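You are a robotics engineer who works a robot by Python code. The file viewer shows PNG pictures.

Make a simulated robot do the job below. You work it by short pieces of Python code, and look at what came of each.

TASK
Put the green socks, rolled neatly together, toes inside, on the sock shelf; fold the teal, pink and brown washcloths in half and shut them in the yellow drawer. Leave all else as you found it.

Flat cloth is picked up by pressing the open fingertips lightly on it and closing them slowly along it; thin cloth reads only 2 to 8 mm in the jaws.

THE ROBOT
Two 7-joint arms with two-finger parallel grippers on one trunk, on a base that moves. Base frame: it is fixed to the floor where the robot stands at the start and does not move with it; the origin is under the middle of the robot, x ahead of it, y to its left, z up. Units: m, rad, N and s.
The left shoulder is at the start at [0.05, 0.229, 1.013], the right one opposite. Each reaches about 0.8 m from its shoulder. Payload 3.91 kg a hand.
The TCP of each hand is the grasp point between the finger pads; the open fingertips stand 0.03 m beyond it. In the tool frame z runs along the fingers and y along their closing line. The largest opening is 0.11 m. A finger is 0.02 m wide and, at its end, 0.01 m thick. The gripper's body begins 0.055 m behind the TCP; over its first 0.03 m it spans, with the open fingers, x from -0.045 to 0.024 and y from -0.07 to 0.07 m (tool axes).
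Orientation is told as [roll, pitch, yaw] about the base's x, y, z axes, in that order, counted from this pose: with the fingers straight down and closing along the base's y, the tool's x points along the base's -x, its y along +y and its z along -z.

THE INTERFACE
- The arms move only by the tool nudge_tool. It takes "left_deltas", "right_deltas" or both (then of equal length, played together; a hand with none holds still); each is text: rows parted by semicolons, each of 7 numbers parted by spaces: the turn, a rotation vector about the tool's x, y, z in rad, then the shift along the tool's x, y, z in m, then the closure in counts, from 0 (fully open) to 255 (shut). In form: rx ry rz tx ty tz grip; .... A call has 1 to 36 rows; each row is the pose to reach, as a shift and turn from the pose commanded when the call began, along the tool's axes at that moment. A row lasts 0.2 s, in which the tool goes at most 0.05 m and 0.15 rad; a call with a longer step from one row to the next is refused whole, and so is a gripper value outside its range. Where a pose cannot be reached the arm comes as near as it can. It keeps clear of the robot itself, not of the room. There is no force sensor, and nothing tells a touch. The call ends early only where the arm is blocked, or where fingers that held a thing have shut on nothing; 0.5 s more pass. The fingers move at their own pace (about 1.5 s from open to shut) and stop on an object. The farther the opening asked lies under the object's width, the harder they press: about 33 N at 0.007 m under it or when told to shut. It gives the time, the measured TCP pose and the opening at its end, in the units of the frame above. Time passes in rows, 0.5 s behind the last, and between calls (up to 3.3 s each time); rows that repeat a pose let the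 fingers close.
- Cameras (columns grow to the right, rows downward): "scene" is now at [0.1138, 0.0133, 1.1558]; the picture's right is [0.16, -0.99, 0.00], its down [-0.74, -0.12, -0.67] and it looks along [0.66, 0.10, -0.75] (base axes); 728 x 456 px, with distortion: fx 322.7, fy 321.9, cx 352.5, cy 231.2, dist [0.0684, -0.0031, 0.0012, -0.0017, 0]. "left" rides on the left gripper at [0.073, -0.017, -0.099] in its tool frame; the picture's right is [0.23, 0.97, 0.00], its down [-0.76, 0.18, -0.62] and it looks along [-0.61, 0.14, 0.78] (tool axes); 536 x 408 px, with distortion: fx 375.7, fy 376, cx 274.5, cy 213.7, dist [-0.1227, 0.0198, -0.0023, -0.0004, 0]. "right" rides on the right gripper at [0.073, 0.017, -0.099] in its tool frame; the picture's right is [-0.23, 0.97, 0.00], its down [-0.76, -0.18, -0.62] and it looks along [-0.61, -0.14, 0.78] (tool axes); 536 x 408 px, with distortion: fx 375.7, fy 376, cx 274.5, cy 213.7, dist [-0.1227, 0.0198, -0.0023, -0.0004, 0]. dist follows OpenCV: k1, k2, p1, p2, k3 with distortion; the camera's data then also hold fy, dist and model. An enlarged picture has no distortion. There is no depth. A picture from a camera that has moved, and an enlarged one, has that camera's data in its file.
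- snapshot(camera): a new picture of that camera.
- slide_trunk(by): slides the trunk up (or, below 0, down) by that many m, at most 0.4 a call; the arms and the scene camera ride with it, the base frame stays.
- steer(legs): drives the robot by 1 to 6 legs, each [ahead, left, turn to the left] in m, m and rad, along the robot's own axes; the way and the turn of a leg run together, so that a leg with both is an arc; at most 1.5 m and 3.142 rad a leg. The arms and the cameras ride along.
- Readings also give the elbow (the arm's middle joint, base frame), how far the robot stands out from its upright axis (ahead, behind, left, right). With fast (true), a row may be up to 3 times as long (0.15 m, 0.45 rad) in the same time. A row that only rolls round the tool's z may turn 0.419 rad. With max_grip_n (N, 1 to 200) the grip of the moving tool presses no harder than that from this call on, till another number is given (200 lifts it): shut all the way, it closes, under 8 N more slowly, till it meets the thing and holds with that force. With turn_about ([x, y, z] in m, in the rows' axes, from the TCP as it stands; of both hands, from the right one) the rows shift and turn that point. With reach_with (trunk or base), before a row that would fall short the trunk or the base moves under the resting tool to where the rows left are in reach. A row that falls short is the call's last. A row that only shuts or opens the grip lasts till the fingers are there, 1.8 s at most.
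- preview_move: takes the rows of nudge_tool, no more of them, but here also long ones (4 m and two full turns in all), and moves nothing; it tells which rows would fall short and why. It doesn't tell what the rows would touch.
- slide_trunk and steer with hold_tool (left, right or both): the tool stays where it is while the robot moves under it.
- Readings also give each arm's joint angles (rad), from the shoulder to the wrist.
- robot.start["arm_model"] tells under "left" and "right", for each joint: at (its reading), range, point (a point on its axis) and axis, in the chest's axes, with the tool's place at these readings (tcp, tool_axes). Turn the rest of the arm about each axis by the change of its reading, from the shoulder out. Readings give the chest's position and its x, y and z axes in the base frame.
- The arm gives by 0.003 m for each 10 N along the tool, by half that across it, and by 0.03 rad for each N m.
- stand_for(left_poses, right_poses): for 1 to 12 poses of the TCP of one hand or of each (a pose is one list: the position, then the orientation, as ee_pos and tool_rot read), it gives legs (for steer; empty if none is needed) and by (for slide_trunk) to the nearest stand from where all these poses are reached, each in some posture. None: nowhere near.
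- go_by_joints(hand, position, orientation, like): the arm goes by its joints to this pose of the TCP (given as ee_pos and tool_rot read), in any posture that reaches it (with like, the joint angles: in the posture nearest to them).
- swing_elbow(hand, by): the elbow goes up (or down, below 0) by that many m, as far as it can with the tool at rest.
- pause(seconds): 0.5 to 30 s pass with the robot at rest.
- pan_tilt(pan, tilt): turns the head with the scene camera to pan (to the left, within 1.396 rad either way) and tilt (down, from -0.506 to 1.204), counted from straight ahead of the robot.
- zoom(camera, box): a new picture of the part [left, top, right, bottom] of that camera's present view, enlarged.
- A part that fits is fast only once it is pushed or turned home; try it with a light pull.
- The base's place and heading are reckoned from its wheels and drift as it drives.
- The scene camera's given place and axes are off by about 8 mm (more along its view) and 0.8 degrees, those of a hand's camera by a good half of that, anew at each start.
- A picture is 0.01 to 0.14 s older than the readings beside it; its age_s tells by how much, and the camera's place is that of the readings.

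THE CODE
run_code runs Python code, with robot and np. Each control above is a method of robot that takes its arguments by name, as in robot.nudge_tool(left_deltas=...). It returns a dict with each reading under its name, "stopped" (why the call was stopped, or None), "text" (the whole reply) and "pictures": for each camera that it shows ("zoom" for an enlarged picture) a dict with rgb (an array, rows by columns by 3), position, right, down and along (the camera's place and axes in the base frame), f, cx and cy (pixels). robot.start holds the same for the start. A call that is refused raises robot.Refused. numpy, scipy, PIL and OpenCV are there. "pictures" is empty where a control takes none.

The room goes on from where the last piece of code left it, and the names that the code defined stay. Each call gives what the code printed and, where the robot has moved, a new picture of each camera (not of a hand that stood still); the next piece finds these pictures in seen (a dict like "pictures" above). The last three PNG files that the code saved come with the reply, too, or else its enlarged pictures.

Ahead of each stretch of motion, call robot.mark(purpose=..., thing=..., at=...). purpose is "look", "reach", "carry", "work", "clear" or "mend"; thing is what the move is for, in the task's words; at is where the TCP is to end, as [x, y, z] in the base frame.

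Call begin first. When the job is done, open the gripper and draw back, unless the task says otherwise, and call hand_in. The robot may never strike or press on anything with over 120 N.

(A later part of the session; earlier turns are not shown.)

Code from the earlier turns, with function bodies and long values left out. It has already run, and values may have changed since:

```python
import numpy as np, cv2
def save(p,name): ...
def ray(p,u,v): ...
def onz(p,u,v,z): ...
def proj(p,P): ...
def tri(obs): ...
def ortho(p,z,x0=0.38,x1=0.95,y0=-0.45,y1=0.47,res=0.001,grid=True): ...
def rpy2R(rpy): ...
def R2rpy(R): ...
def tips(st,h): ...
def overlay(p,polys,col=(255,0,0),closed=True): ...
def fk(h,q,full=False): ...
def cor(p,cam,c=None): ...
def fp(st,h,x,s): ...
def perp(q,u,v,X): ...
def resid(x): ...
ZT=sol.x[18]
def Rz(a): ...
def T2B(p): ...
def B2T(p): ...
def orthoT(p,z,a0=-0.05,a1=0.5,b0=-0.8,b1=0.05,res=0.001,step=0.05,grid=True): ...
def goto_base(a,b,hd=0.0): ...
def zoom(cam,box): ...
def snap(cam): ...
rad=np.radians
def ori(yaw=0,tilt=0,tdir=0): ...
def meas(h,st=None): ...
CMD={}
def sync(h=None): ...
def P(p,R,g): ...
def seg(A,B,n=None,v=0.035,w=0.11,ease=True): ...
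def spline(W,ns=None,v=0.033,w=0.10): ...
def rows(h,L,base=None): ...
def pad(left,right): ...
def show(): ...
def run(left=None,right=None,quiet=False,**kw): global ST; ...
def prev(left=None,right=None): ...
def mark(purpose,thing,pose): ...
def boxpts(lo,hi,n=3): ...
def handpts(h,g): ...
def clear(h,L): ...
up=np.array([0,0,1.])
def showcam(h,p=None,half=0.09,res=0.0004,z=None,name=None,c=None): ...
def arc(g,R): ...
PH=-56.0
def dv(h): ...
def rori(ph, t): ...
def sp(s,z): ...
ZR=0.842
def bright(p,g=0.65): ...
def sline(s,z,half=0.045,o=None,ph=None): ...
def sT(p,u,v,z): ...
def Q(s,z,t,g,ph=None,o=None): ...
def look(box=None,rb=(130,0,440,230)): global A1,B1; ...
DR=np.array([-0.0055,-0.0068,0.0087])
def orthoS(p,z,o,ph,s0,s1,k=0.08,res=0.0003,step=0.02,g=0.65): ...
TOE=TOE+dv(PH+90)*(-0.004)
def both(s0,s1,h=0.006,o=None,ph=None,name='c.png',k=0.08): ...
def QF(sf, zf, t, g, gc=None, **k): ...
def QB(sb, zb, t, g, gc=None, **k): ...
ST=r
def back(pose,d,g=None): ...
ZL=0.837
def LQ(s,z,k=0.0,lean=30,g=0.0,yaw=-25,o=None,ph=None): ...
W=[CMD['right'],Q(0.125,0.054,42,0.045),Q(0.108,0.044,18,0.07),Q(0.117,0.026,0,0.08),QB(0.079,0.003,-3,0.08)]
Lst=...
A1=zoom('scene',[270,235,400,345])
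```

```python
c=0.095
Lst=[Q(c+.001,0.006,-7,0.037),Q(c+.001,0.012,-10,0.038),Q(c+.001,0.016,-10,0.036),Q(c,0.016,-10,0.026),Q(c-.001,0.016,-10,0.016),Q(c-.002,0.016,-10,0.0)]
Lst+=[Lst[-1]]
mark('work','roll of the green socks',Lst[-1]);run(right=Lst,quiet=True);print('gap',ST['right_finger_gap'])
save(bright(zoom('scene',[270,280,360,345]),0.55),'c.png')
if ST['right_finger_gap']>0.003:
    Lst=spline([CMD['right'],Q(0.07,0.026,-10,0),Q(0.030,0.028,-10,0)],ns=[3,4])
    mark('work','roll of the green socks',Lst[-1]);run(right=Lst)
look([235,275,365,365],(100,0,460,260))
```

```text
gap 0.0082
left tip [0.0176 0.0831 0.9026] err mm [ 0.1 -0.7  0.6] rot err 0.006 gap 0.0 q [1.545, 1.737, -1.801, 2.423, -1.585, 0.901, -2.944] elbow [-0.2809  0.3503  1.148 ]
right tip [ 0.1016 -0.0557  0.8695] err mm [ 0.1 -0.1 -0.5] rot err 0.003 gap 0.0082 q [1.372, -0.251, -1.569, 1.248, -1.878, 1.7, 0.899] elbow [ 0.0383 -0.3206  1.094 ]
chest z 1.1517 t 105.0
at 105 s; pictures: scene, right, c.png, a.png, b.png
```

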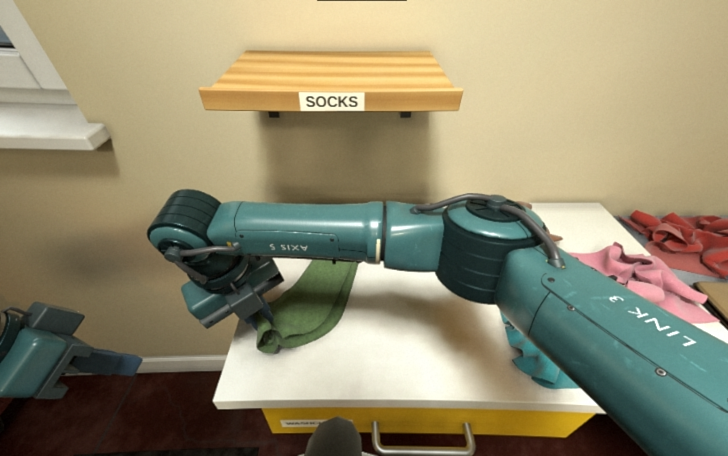

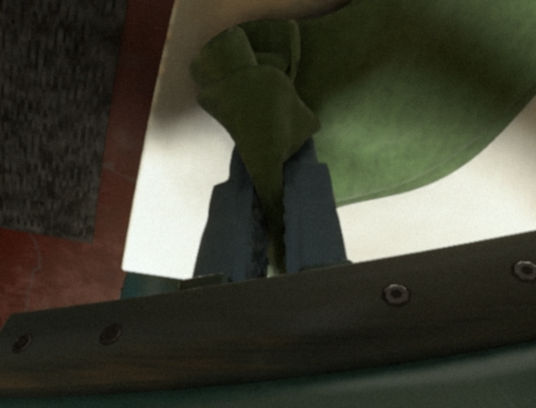

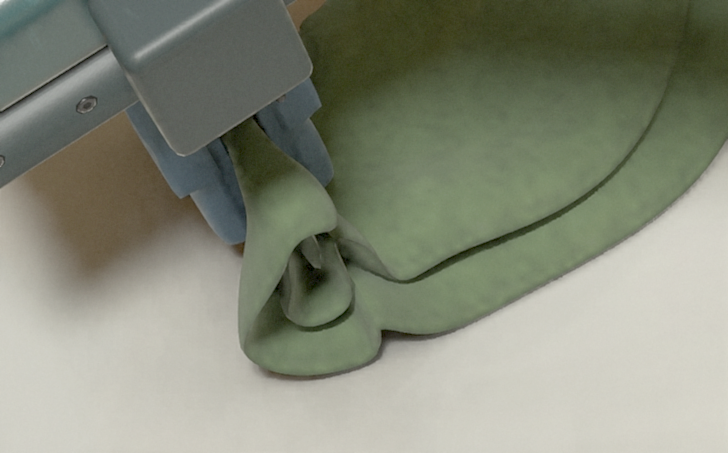

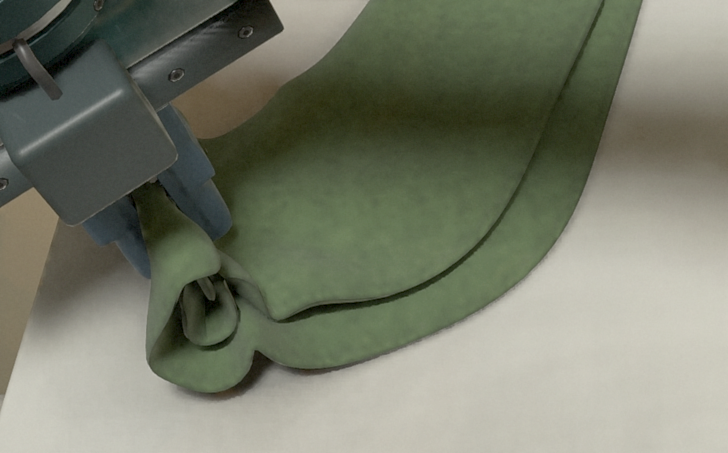

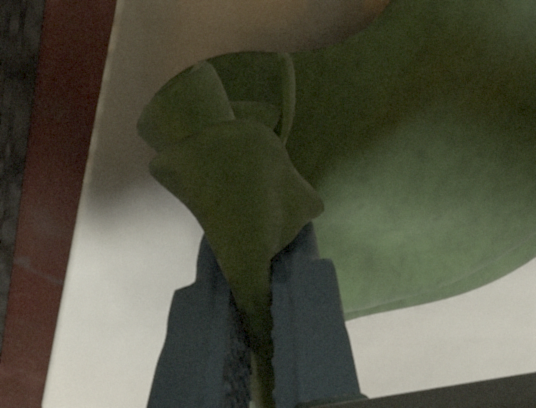

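```python
A1=zoom('scene',[225,235,395,365])
save(bright(orthoT(A1,ZT+0.004,0.03,0.31,-0.26,0.02,0.0004,0.02)),'c.png')
save(bright(zoom('scene',[245,315,305,360]),0.55),'a.png')
save(bright(zoom('left',[70,90,290,280]),0.55),'b.png')
```

```text
at 105 s; pictures: c.png, a.png, b.png
```

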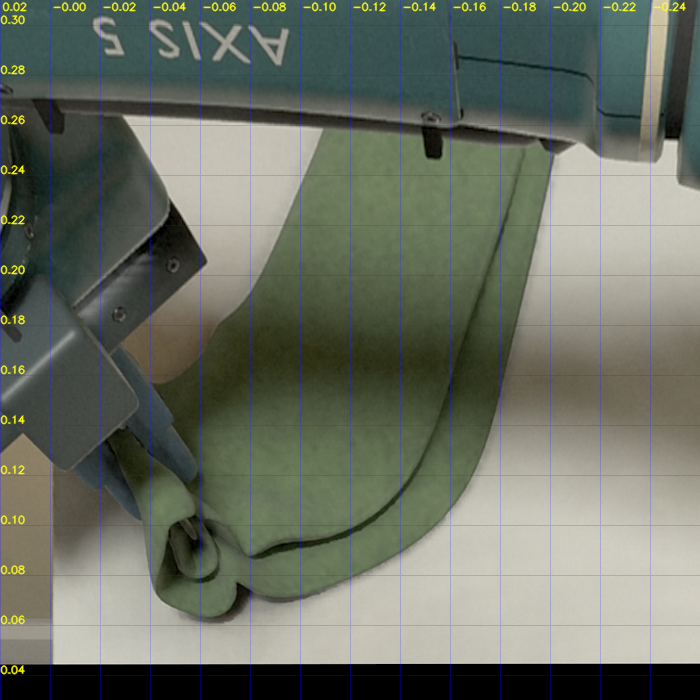

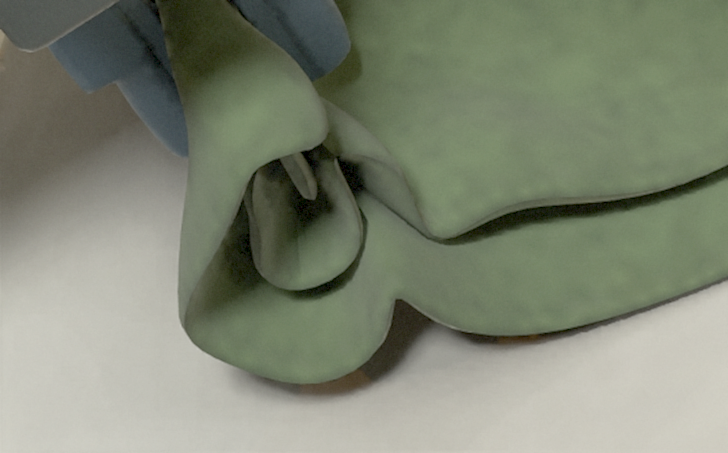

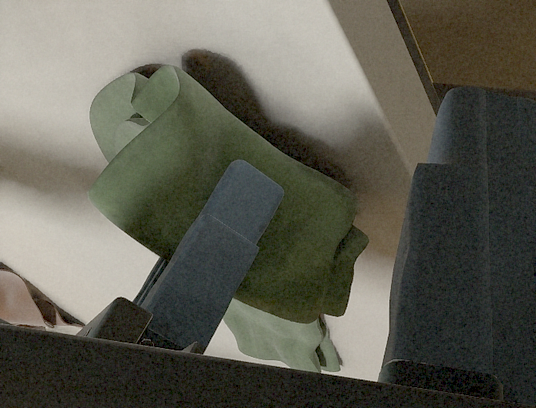

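```python
O3=TOE+dv(PH)*0.036;O3[2]=0;PH3=-50.0;OL3=O3-DR*[1,1,0]
e=Q(0.0,0.021,48,0,o=O3,ph=PH3)
Rp=spline([CMD['right'],Q(-0.005,0.030,15,0,o=O3,ph=-53),e],ns=[5,6])
Lp=spline([CMD['left'],LQ(-0.13,0.06,o=OL3,ph=PH3),LQ(-0.075,0.04,o=OL3,ph=PH3),LQ(-0.042,0.02,o=OL3,ph=PH3)],ns=[4,5,4])
print(clear('right',Rp),clear('left',Lp));r=prev(Lp,Rp)
if 'every row is in reach' in r['text']:
    mark('work','roll of the green socks',e);run(Lp,Rp)
    look([235,270,365,365],(60,0,460,260))
    save(np.hstack([orthoS(A1,ZT+0.008,OL3,PH3,-0.07,0.07,0.07,0.00028),orthoS(A1,ZT+0.028,OL3,PH3,-0.07,0.07,0.07,0.00028)]),'c.png')
```

```text
{'shelf': 0.052, 'wall': 0.168, 'table': 0.035, 'brkR': 0.199, 'brkL': 0.183} {'shelf': 0.196, 'wall': 0.328, 'table': 0.09, 'brkR': 0.443, 'brkL': 0.333}
every row is in reach
left tip [ 0.0835 -0.0227  0.8575] err mm [ 0.2 -1.1  0.5] rot err 0.004 gap 0.0 q [1.487, 1.178, -1.894, 2.307, -2.079, 0.81, -2.29] elbow [-0.114   0.3207  1.134 ]
right tip [ 0.105  -0.0604  0.8621] err mm [ 0.2  0.1 -0.9] rot err 0.003 gap 0.0082 q [1.033, 0.063, -1.161, 1.143, -1.396, 1.44, 0.218] elbow [ 0.0195 -0.4183  1.0002]
chest z 1.1519 t 108.3
at 108 s; pictures: scene, right, left, a.png, b.png, c.png
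```

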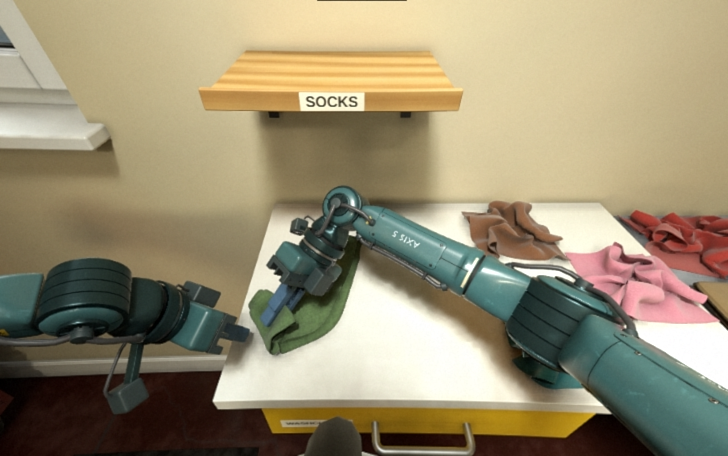

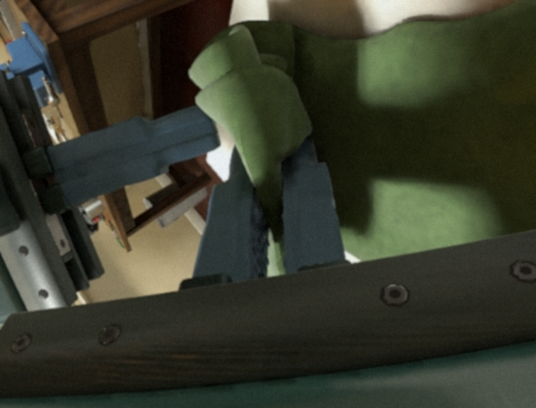

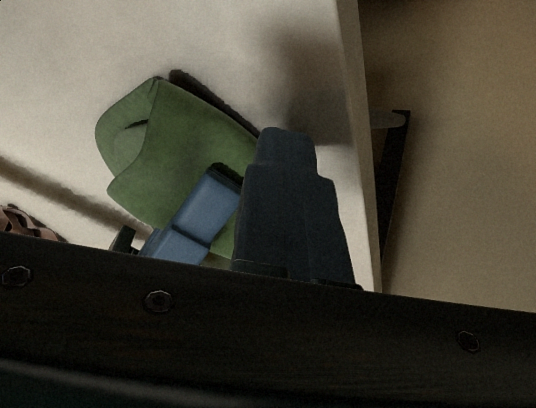

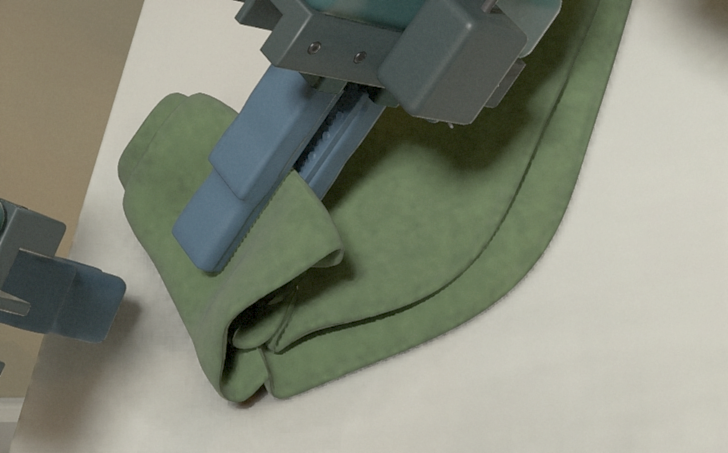

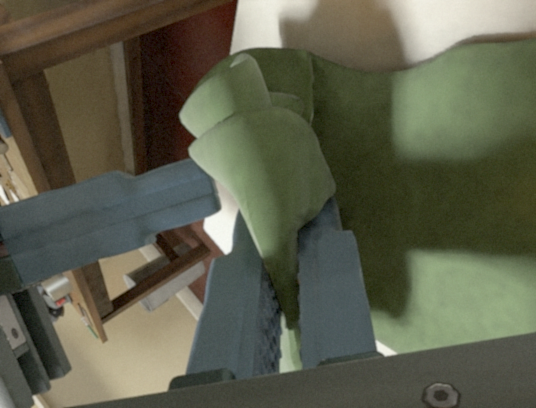

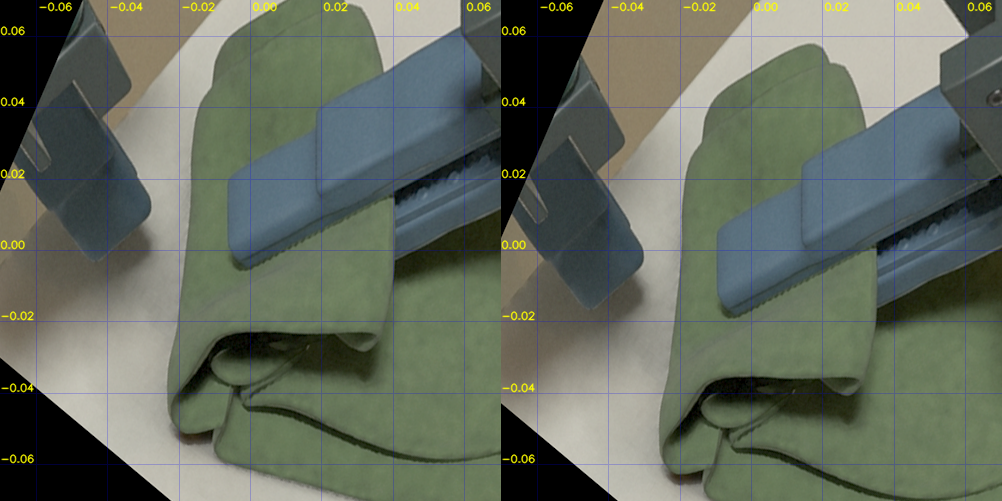

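```python
def LQ3(s,z,k,**kw):return LQ(s,z,k,o=OL3,ph=PH3,**kw)
def side(p,k,dz=0,ph=None):return P(p[0]+dv((PH3 if ph is None else ph)+90)*k+up*dz,p[1],p[2])
o1=QF(0.003,0.0185,48,0.021,o=O3,ph=PH3)
Lp=spline([CMD['left'],LQ3(-0.034,0.042,0.022,lean=35),LQ3(-0.010,0.044,0.030,lean=38),LQ3(-0.004,0.018,0.030,lean=38)],ns=[3,3,4])
Rp=[CMD['right']]*5+[QF(0.003,0.0185,48,0.014,o=O3,ph=PH3),o1,o1,o1,o1]
mark('work','roll of the green socks',Lp[-1]);run(Lp,Rp)
look([240,275,340,360],(60,0,460,260));save(bright(zoom('left',[70,40,400,280]),0.55),'c.png')
```

```text
left tip [ 0.1314 -0.0318  0.8557] err mm [ 0.7 -0.4  0.7] rot err 0.003 gap 0.0 q [1.452, 1.136, -1.89, 2.171, -2.105, 0.613, -2.332] elbow [-0.1031  0.3146  1.128 ]
right tip [ 0.1022 -0.0575  0.8676] err mm [-0.  -0.  -0.7] rot err 0.004 gap 0.0207 q [1.038, 0.061, -1.161, 1.159, -1.396, 1.44, 0.239] elbow [ 0.0206 -0.4185  1.0009]
chest z 1.152 t 110.9
at 111 s; pictures: scene, right, left, a.png, b.png, c.png
```

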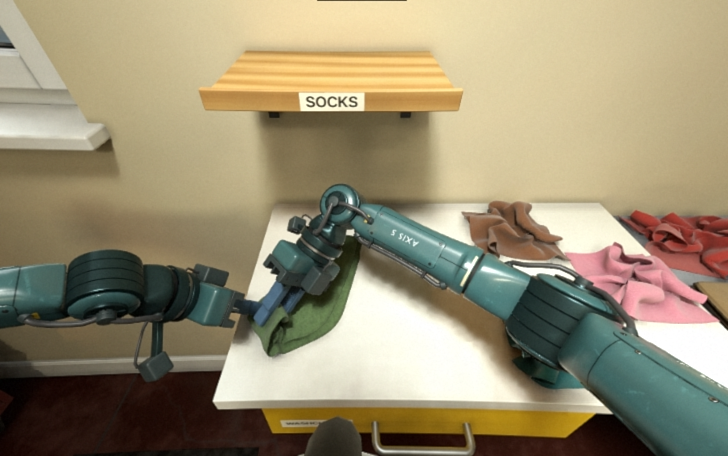

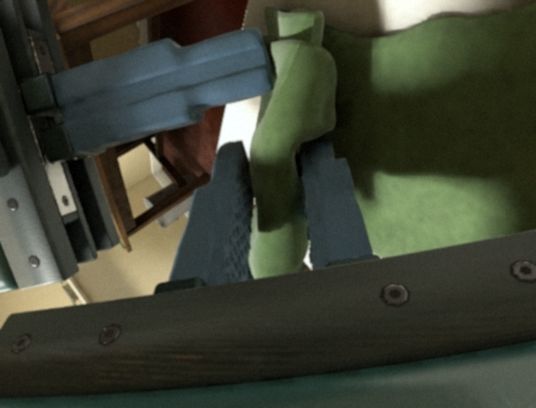

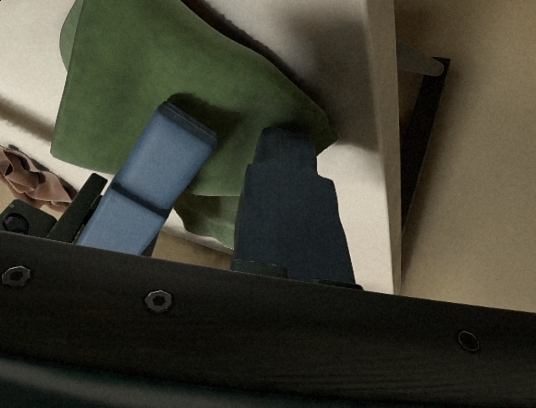

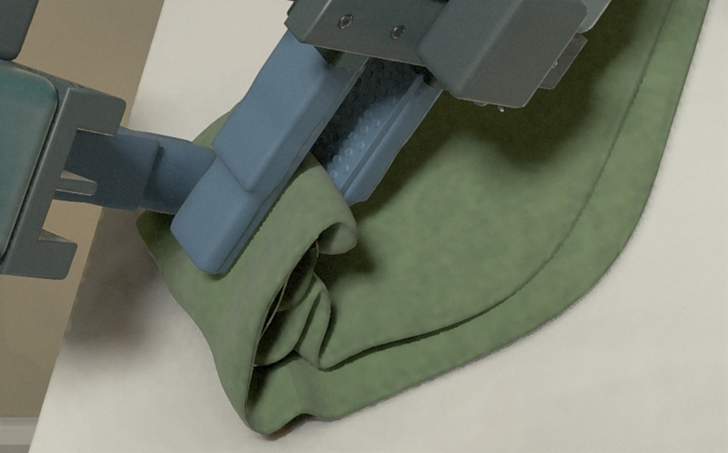

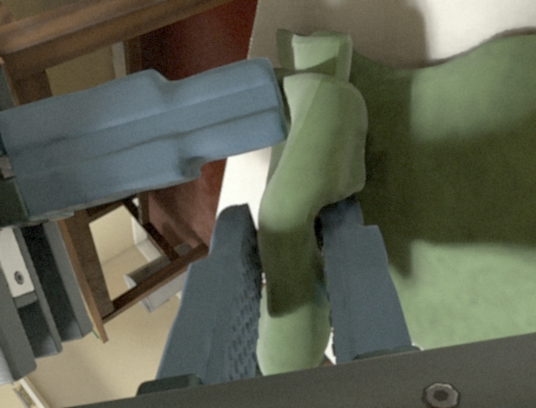

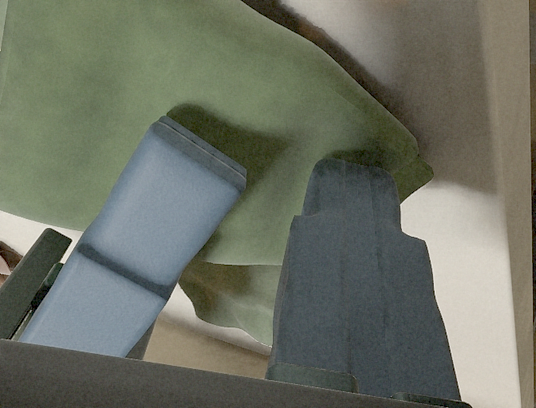

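```python
Lp=[LQ3(-0.003,0.015,0.030,lean=38),LQ3(-0.003,0.0135,0.030,lean=38)]
Rp=[o1]+spline([o1,side(o1,-0.03),side(o1,-0.066,0.002),side(o1,-0.078,0.018)],ns=[4,4,2])
mark('work','roll of the green socks',Rp[-1]);run(Lp,Rp)
look([240,275,340,360],(100,0,500,260));save(bright(zoom('left',[0,0,400,280]),0.55),'c.png')
```

```text
left tip [ 0.1311 -0.0329  0.8515] err mm [-0.2 -0.7  1. ] rot err 0.002 gap 0.0 q [1.44, 1.131, -1.89, 2.166, -2.121, 0.607, -2.323] elbow [-0.1024  0.3133  1.126 ]
right tip [ 0.0417 -0.1074  0.8856] err mm [-0.8  0.2 -0.7] rot err 0.004 gap 0.0207 q [0.963, 0.298, -1.155, 1.599, -1.398, 1.405, 0.429] elbow [ 0.0005 -0.491   0.987 ]
chest z 1.152 t 114.0
at 114 s; pictures: scene, right, left, a.png, b.png, c.png
```

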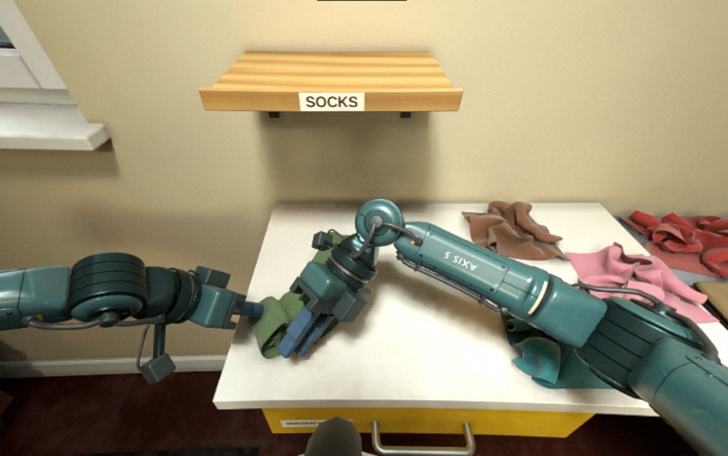

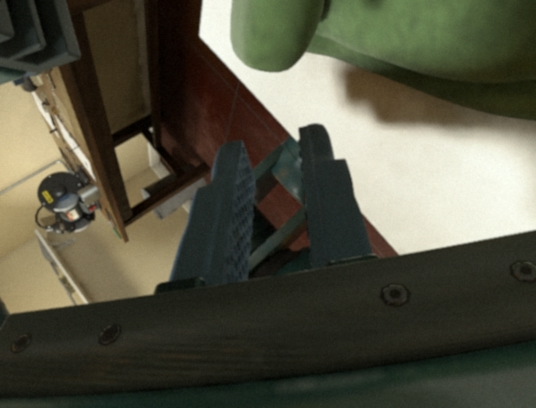

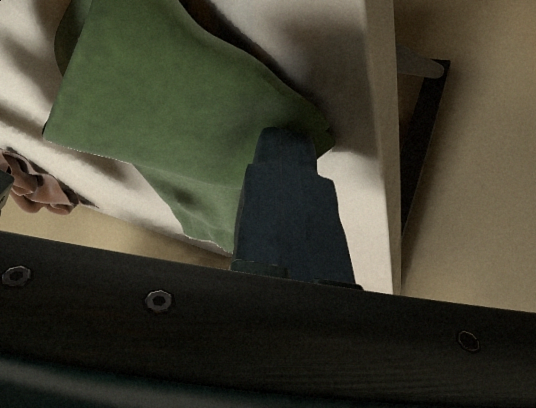

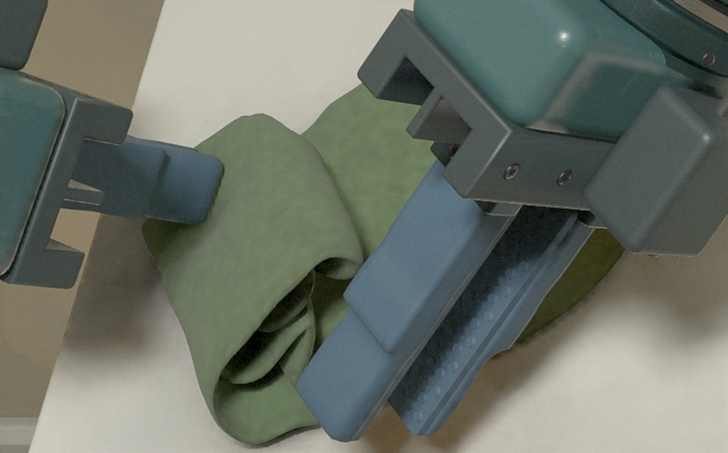

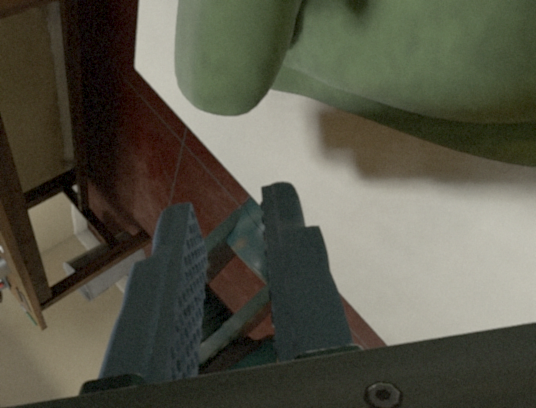

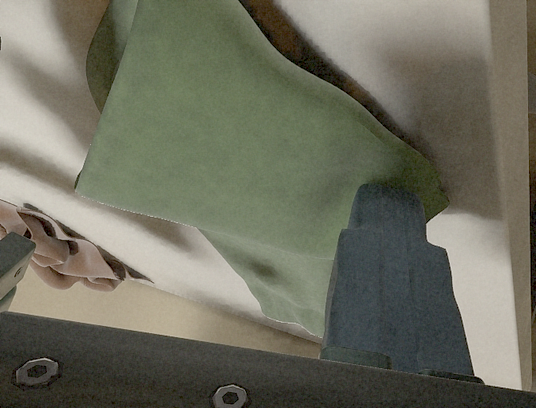

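```python
C1=zoom('left',[0,0,400,280])
def sk(X,o=None,ph=None):
    o=OL3 if o is None else o;ph=PH3 if ph is None else ph;X=B2T(X);d=X-o
    return np.array([d@dv(ph),d@dv(ph+90),X[2]-ZT])
X,e=tri([(A1,362,265),(C1,77,189)]);print('nose near',sk(X),e)
save(bright(zoom('scene',[255,315,305,362]),0.5),'a.png')
save(np.hstack([orthoS(A1,ZT+0.008,OL3,PH3,-0.06,0.08,0.075,0.00028),orthoS(A1,ZT+0.03,OL3,PH3,-0.06,0.08,0.075,0.00028)]),'c.png')
save(np.hstack([orthoS(C1,ZL+0.008,OL3,PH3,-0.06,0.08,0.075,0.00028),orthoS(C1,ZL+0.03,OL3,PH3,-0.06,0.08,0.075,0.00028)]),'b.png')
```

```text
nose near [ 0.0168 -0.0467  0.051 ] [0.0023972536193842043, 0.002397253619384327]
at 114 s; pictures: a.png, c.png, b.png
```

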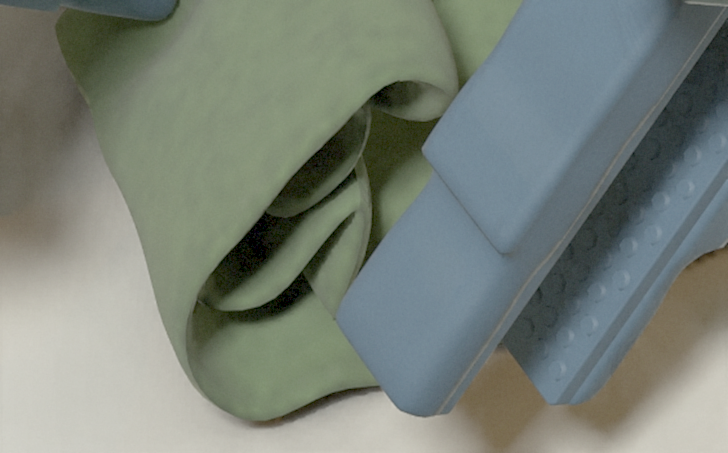

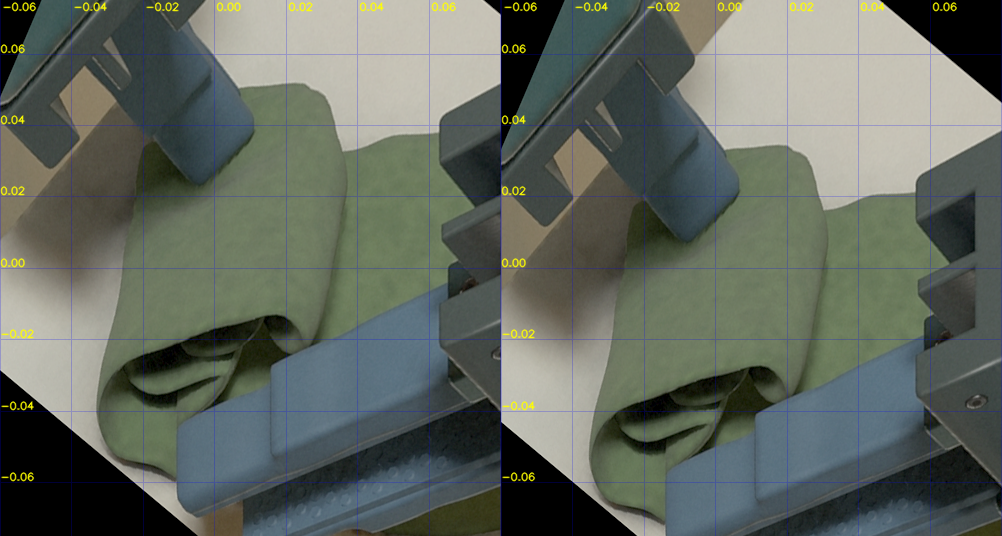

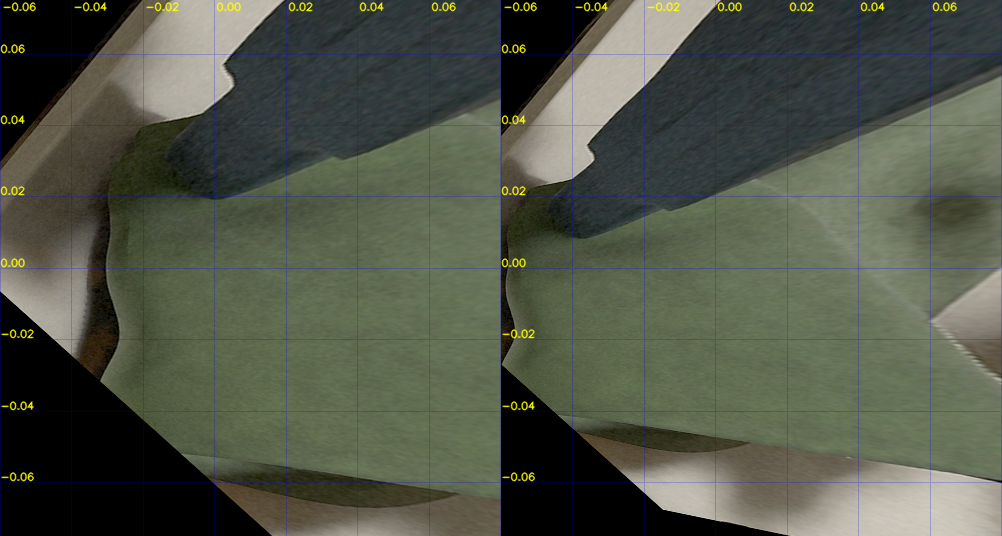

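```python
def QF3(s,z,t,g,gc=None):return QF(s,z,t,g,gc,o=O3,ph=PH3)
Rp=spline([CMD['right'],side(QF3(0.006,0.062,42,0.014),-0.062),side(QF3(0.002,0.058,32,0.012),-0.012),QF3(0.001,0.034,27,0.012),QF3(0.001,0.017,26,0.012)],ns=[3,4,3,3])
Lp=spline([CMD['left'],LQ3(-0.003,0.0145,0.030,lean=52)],ns=[6])
Lp+=[Lp[-1]]*7
Lp+=spline([Lp[-1],LQ3(-0.010,0.036,0.034,lean=50),LQ3(-0.06,0.055,0.04,lean=42),LQ3(-0.17,0.06,0.03,lean=32)],ns=[3,3,5])
Rp+=[Rp[-1]]*4+spline([Rp[-1],QF3(0.001,0.016,24,0.040),QF3(0.001,0.0145,6,0.041),QF3(0.001,0.013,-14,0.041)],ns=[5,4,4])
def hdist(Lp,Rp):
    Lp,Rp=pad(Lp,Rp);m=9
    def dense(h,g):
        s=-1 if h=='left' else 1
        return np.vstack([boxpts([-.045,-.07,-.085],[.024,.07,-.055],9),boxpts([-.045,-.062,-.12],[.03,.062,-.085],8),boxpts([.058,s*.017-.022,-.138],[.108,s*.017+.022,-.088],5),boxpts([-.04,-.04,-.23],[.04,.04,-.12],7)]+[boxpts([-.01,sg*g/2,-.055],[.01,sg*(g/2+.018),.005],4) for sg in(-1,1)]+[boxpts([-.01,sg*g/2,.005],[.01,sg*(g/2+.01),.03],3) for sg in(-1,1)])
    from scipy.spatial import cKDTree
    out=[]
    for a,b in zip(Lp,Rp):
        A=(dense('left',a[2])-[0,0,.03])@a[1].T+a[0];B=(dense('right',b[2])-[0,0,.03])@b[1].T+b[0]
        out.append(cKDTree(A).query(B)[0].min())
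    return np.round(out,3)
print(hdist(Lp,Rp));print(clear('right',Rp),clear('left',Lp));r=prev(Lp,Rp)
```

```text
[0.048 0.045 0.044 0.04  0.032 0.029 0.028 0.029 0.022 0.016 0.014 0.012
 0.008 0.004 0.003 0.007 0.016 0.027 0.038 0.05  0.063 0.077 0.088 0.101
 0.092 0.084 0.077 0.066 0.056 0.049]
{'shelf': 0.032, 'wall': 0.196, 'table': 0.072, 'brkR': 0.239, 'brkL': 0.18} {'shelf': 0.192, 'wall': 0.288, 'table': 0.043, 'brkR': 0.418, 'brkL': 0.303}
every row is in reach
at 114 s; pictures: scene
```

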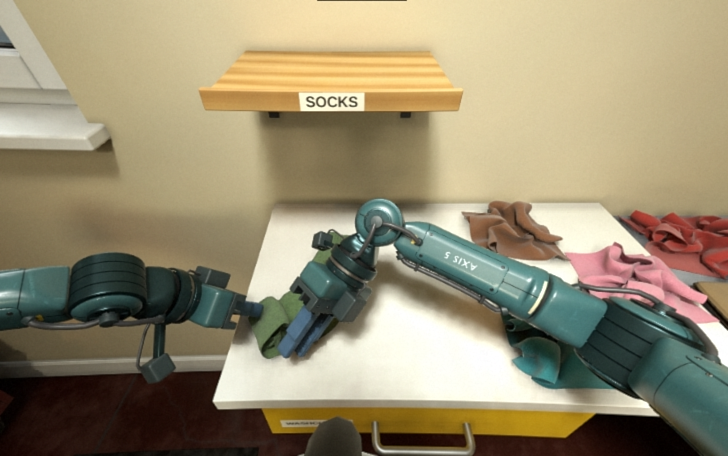

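```python
Rp=spline([CMD['right'],side(QF3(0.006,0.062,44,0.014),-0.062),side(QF3(0.002,0.058,38,0.012),-0.012),QF3(0.001,0.034,37,0.012),QF3(0.001,0.018,36,0.012)],ns=[3,4,3,3])
Lp=spline([CMD['left'],LQ3(-0.003,0.0145,0.030,lean=50)],ns=[6])
Lp+=[Lp[-1]]*7
Lp+=spline([Lp[-1],LQ3(-0.014,0.029,0.034,lean=50),LQ3(-0.07,0.05,0.04,lean=44),LQ3(-0.17,0.06,0.03,lean=32)],ns=[2,3,5])
Rp+=[Rp[-1]]*4+spline([Rp[-1],QF3(0.001,0.016,26,0.040),QF3(0.001,0.0145,6,0.041),QF3(0.001,0.013,-14,0.041)],ns=[5,4,4])
d=hdist(Lp,Rp);print(d)
if d.min()>0.012:
    mark('work','roll of the green socks',Rp[-1]);run(Lp,Rp)
    look([235,280,335,365],(100,0,460,260))
```

```text
[0.048 0.045 0.043 0.039 0.032 0.029 0.028 0.03  0.022 0.017 0.015 0.013
 0.012 0.015 0.022 0.027 0.043 0.056 0.066 0.077 0.089 0.103 0.11  0.102
 0.093 0.084 0.077 0.066 0.056 0.049]
at 114 s; pictures: none, as the robot has not moved
```

```python
mark('work','roll of the green socks',Rp[-1]);run(Lp,Rp)
look([235,280,335,365],(100,0,460,260))
```

```text
left tip [0.0239 0.0954 0.898 ] err mm [-0.1 -0.4  1. ] rot err 0.003 gap 0.0 q [1.606, 1.782, -1.895, 2.414, -1.641, 0.843, -2.995] elbow [-0.295   0.3489  1.1439]
right tip [ 0.0929 -0.0454  0.8509] err mm [0.3 0.7 0.9] rot err 0.006 gap 0.0398 q [1.354, -0.316, -1.639, 1.218, -1.929, 1.688, 0.846] elbow [ 0.0309 -0.302   1.0892]
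chest z 1.1524 t 120.3
at 120 s; pictures: scene, right, left, a.png, b.png
```

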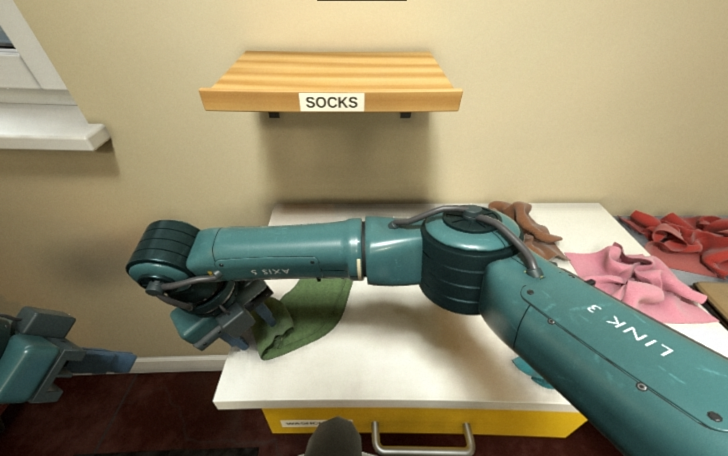

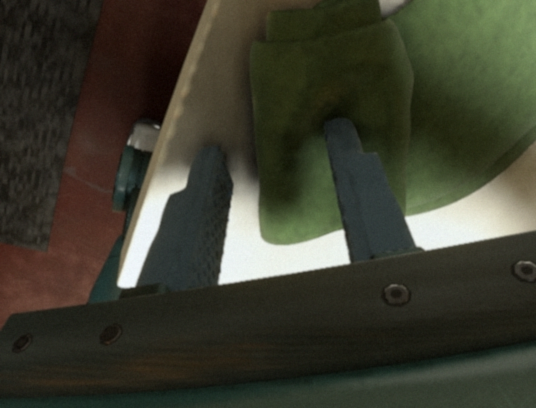

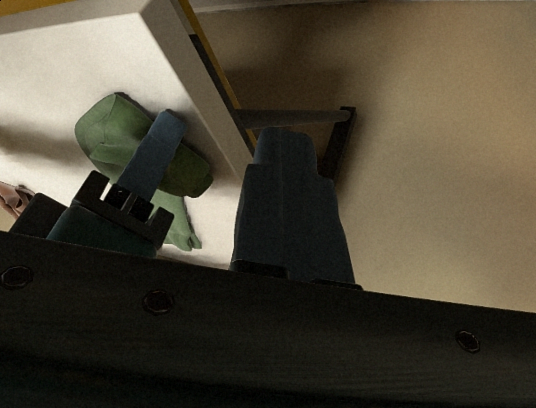

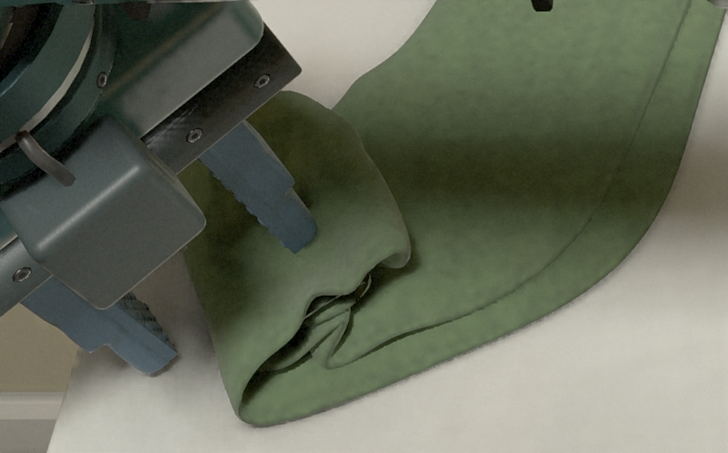

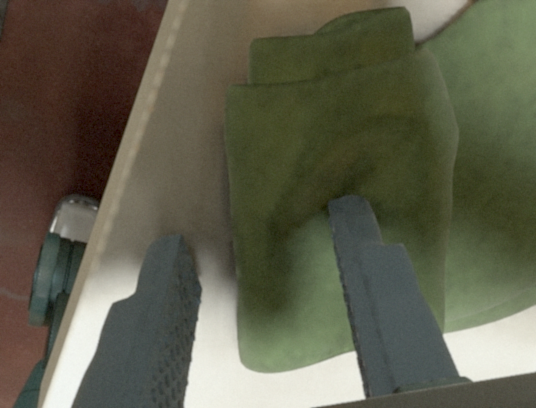

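```python
Lst=[QF3(0.001,0.0128,t,g) for t,g in ((-15,0.034),(-17,0.028),(-18,0.022),(-18,0.016))]+[QF3(0.001,0.0128,-18,0.009,0.0)]
Lst+=[Lst[-1]]
mark('work','roll of the green socks',Lst[-1]);run(right=Lst,quiet=True);print('gap',ST['right_finger_gap'])
save(bright(zoom('scene',[235,280,335,365])),'c.png')
p0=CMD['right'][0]*[1,1,0]
def F(d,z,t,ph,g=0,hd=-41):return P(p0+dv(hd)*d+up*(ZR+z),rori(ph,t),g)
e=F(0.092,0.032,48,-32)
Lst=spline([CMD['right'],F(0.008,0.027,0,-49),F(0.034,0.047,26,-44),F(0.066,0.047,40,-37),e],ns=[3,5,4,4])
print(clear('right',Lst));r=prev(right=Lst)
if ST['right_finger_gap']>0.004 and 'every row is in reach' in r['text']:
    mark('work','roll of the green socks',e);run(right=Lst)
look([255,250,385,350],(60,0,460,260))
```

```text
gap 0.0031
{'shelf': 0.017, 'wall': 0.092, 'table': 0.046, 'brkR': 0.102, 'brkL': 0.127}
every row is in reach
at 122 s; pictures: scene, right, c.png, a.png, b.png
```

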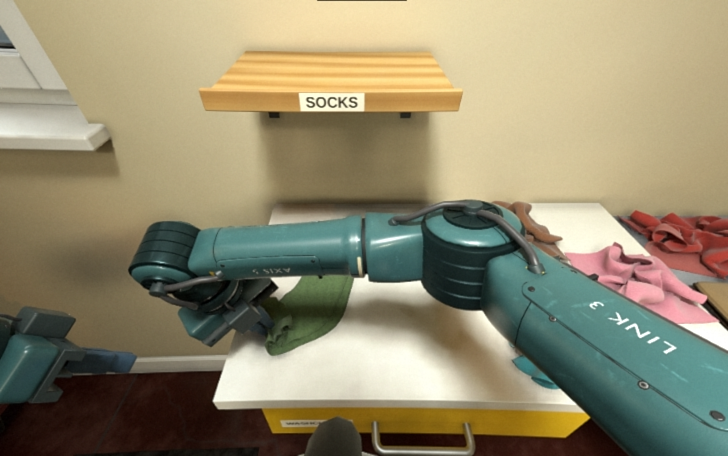

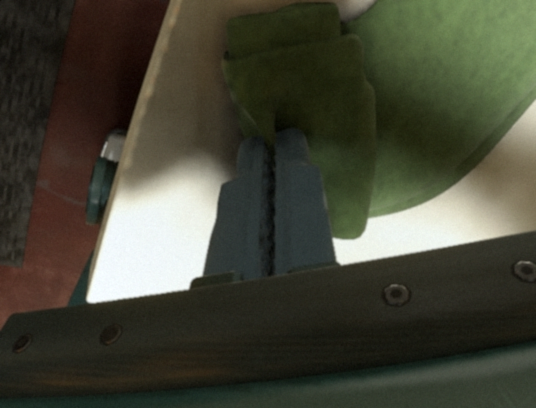

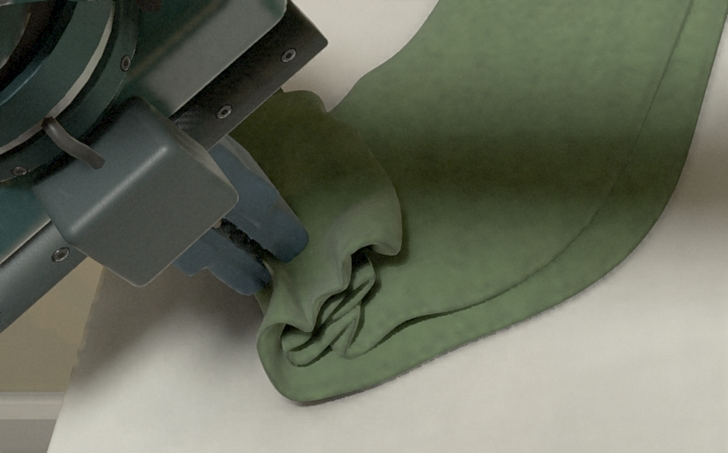

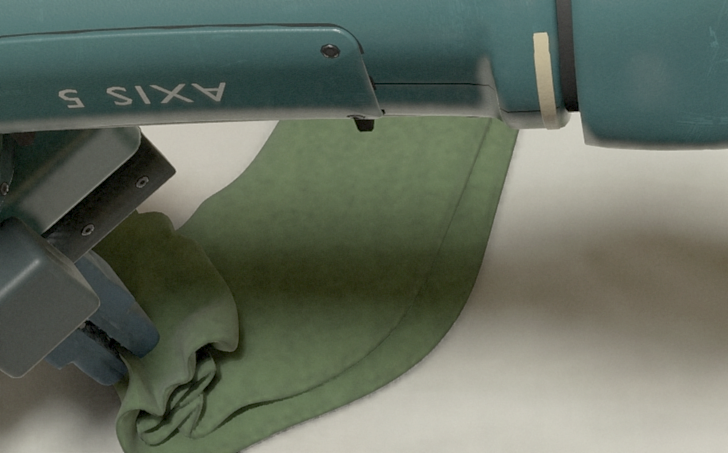

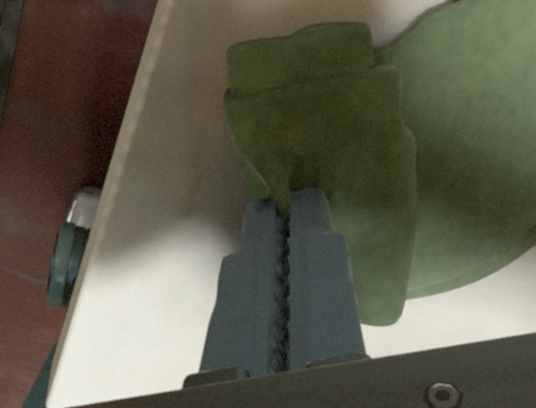

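```python
Lst=spline([CMD['right'],F(0.008,0.025,0,-49),F(0.036,0.043,26,-44)],ns=[3,5])
mark('work','roll of the green socks',Lst[-1]);run(right=Lst)
look([250,280,350,360],(100,0,460,260));save(bright(zoom('left',[40,70,260,260]),0.55),'c.png')
```

```text
left tip [0.0242 0.0952 0.898 ] err mm [ 0.2 -0.5  1. ] rot err 0.003 gap 0.0 q [1.606, 1.784, -1.897, 2.414, -1.639, 0.841, -2.995] elbow [-0.295   0.3489  1.1439]
right tip [ 0.1295 -0.0819  0.8851] err mm [-0.4 -0.2  0.1] rot err 0.008 gap 0.0027 q [1.237, 0.026, -1.29, 1.189, -1.543, 1.545, 0.309] elbow [ 0.0436 -0.4062  1.0559]
chest z 1.1524 t 123.8
at 125 s; pictures: scene, right, a.png, b.png, c.png
```

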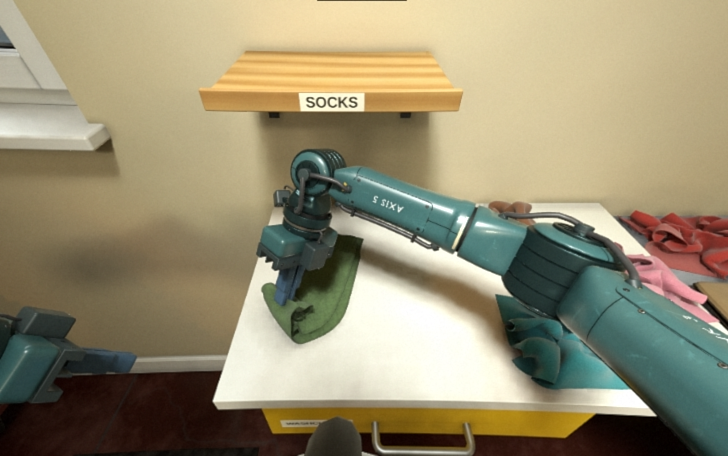

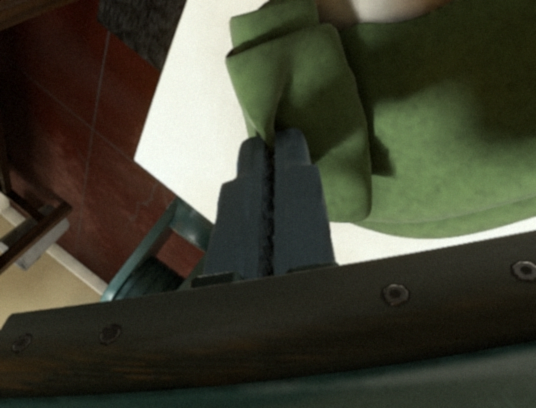

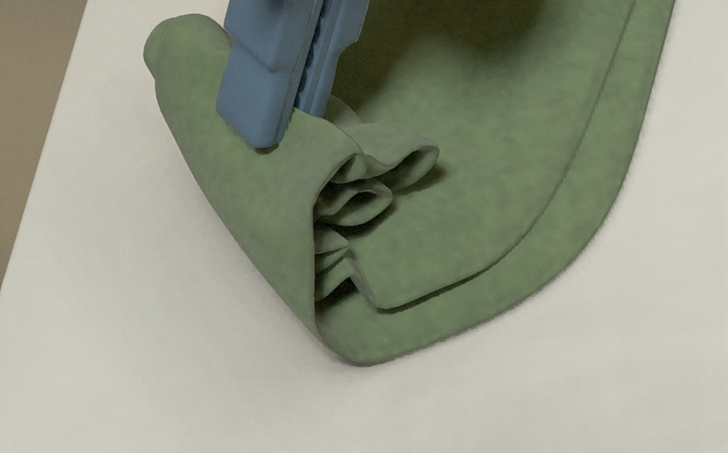

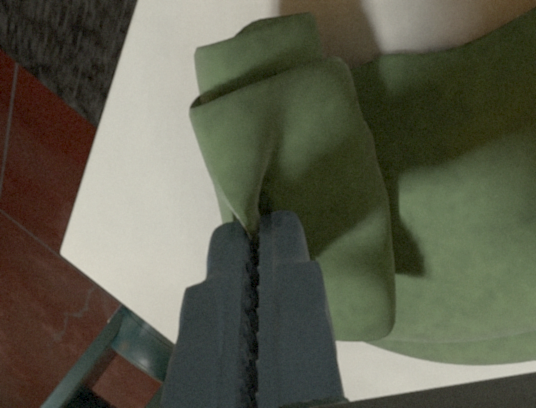

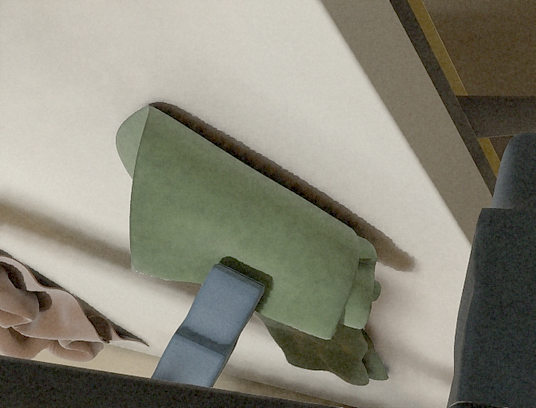

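```python
O4=p0.copy();PH4=-46.0
A1=zoom('scene',[245,265,375,360]);B1=snap('right');C1=zoom('left',[40,70,260,260])
def views(o,ph,s0=-0.05,s1=0.13,hs=(0.006,0.03),k=0.08,res=0.00036):
    r1=np.hstack([orthoS(A1,ZT+h,o-DR,ph,s0,s1,k,res) for h in hs]);B=snap('right')
    r2=np.hstack([orthoS(B,ZR+h,o,ph,s0,s1,k,res) for h in hs])
    save(np.vstack([r1,r2]),'c.png')
views(O4,PH4)
save(bright(zoom('scene',[278,292,338,348]),0.55),'a.png')
```

```text
at 125 s; pictures: c.png, a.png
```

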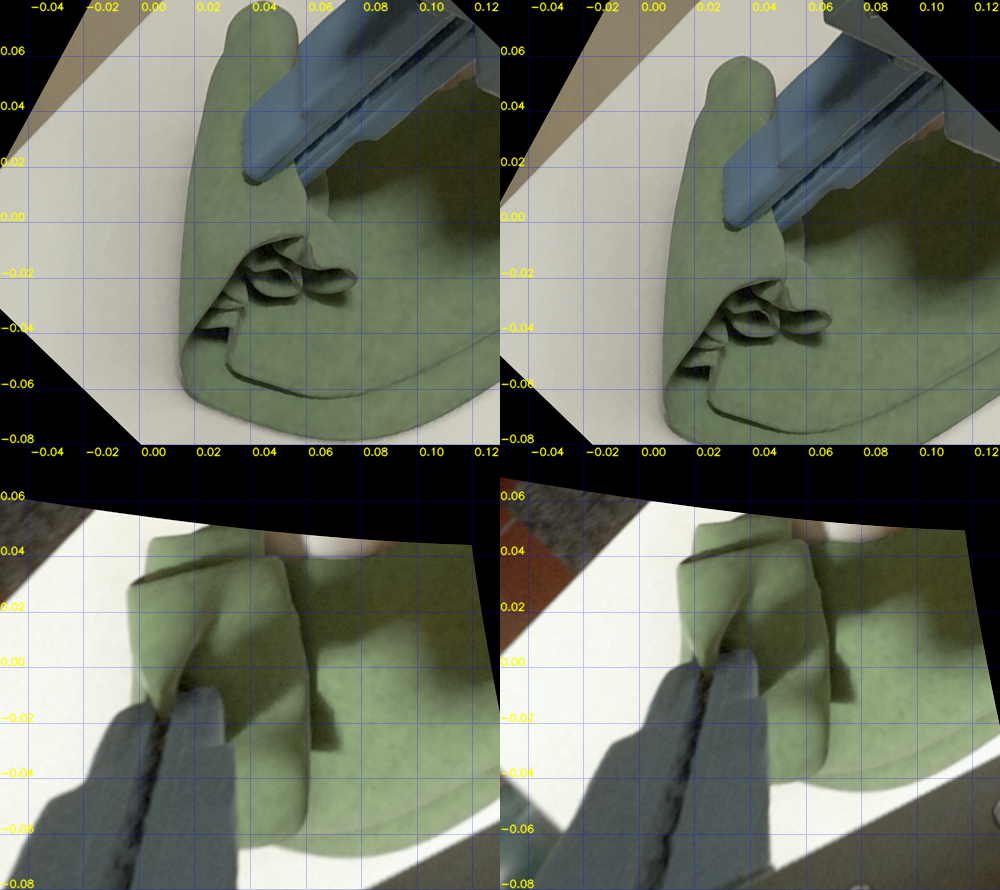

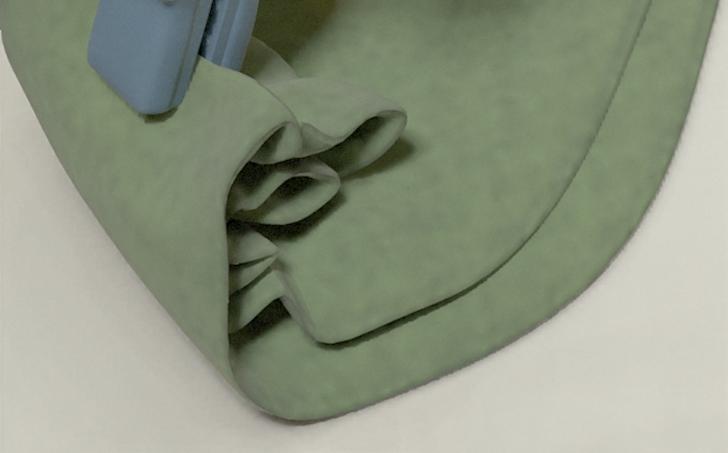

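```python
def Q4(s,z,t,g):return Q(s,z,t,g,o=O4,ph=PH4)
def QB4(s,z,t,g,gc=None):return QB(s,z,t,g,gc,o=O4,ph=PH4)
Lst=spline([CMD['right'],Q4(0.012,0.032,2,0),Q4(-0.008,0.018,-15,0)],ns=[4,4])
Lst+=spline([Lst[-1],QB4(-0.018,0.013,-24,0.02),QB4(-0.028,0.009,-32,0.05),QB4(-0.029,0.007,-24,0.078),QB4(-0.029,0.005,-14,0.080)],ns=[2,3,3,2])
print(clear('right',Lst))
mark('mend','roll of the green socks',Lst[-1]);run(right=Lst)
look([235,280,335,365],(100,0,460,260));views(O4,PH4,-0.06,0.12)
```

```text
{'shelf': 0.026, 'wall': 0.185, 'table': 0.066, 'brkR': 0.251, 'brkL': 0.167}
left tip [0.0241 0.0953 0.8976] err mm [ 0.1 -0.4  0.6] rot err 0.003 gap 0.0 q [1.606, 1.782, -1.895, 2.414, -1.639, 0.843, -2.995] elbow [-0.295   0.3489  1.1439]
right tip [ 0.1097 -0.0643  0.8561] err mm [ 0.1  0.8 -0.6] rot err 0.005 gap 0.0785 q [1.3, -0.237, -1.546, 1.274, -2.026, 1.738, 0.724] elbow [ 0.0349 -0.3249  1.0729]
chest z 1.152 t 129.1
at 129 s; pictures: scene, right, a.png, b.png, c.png
```

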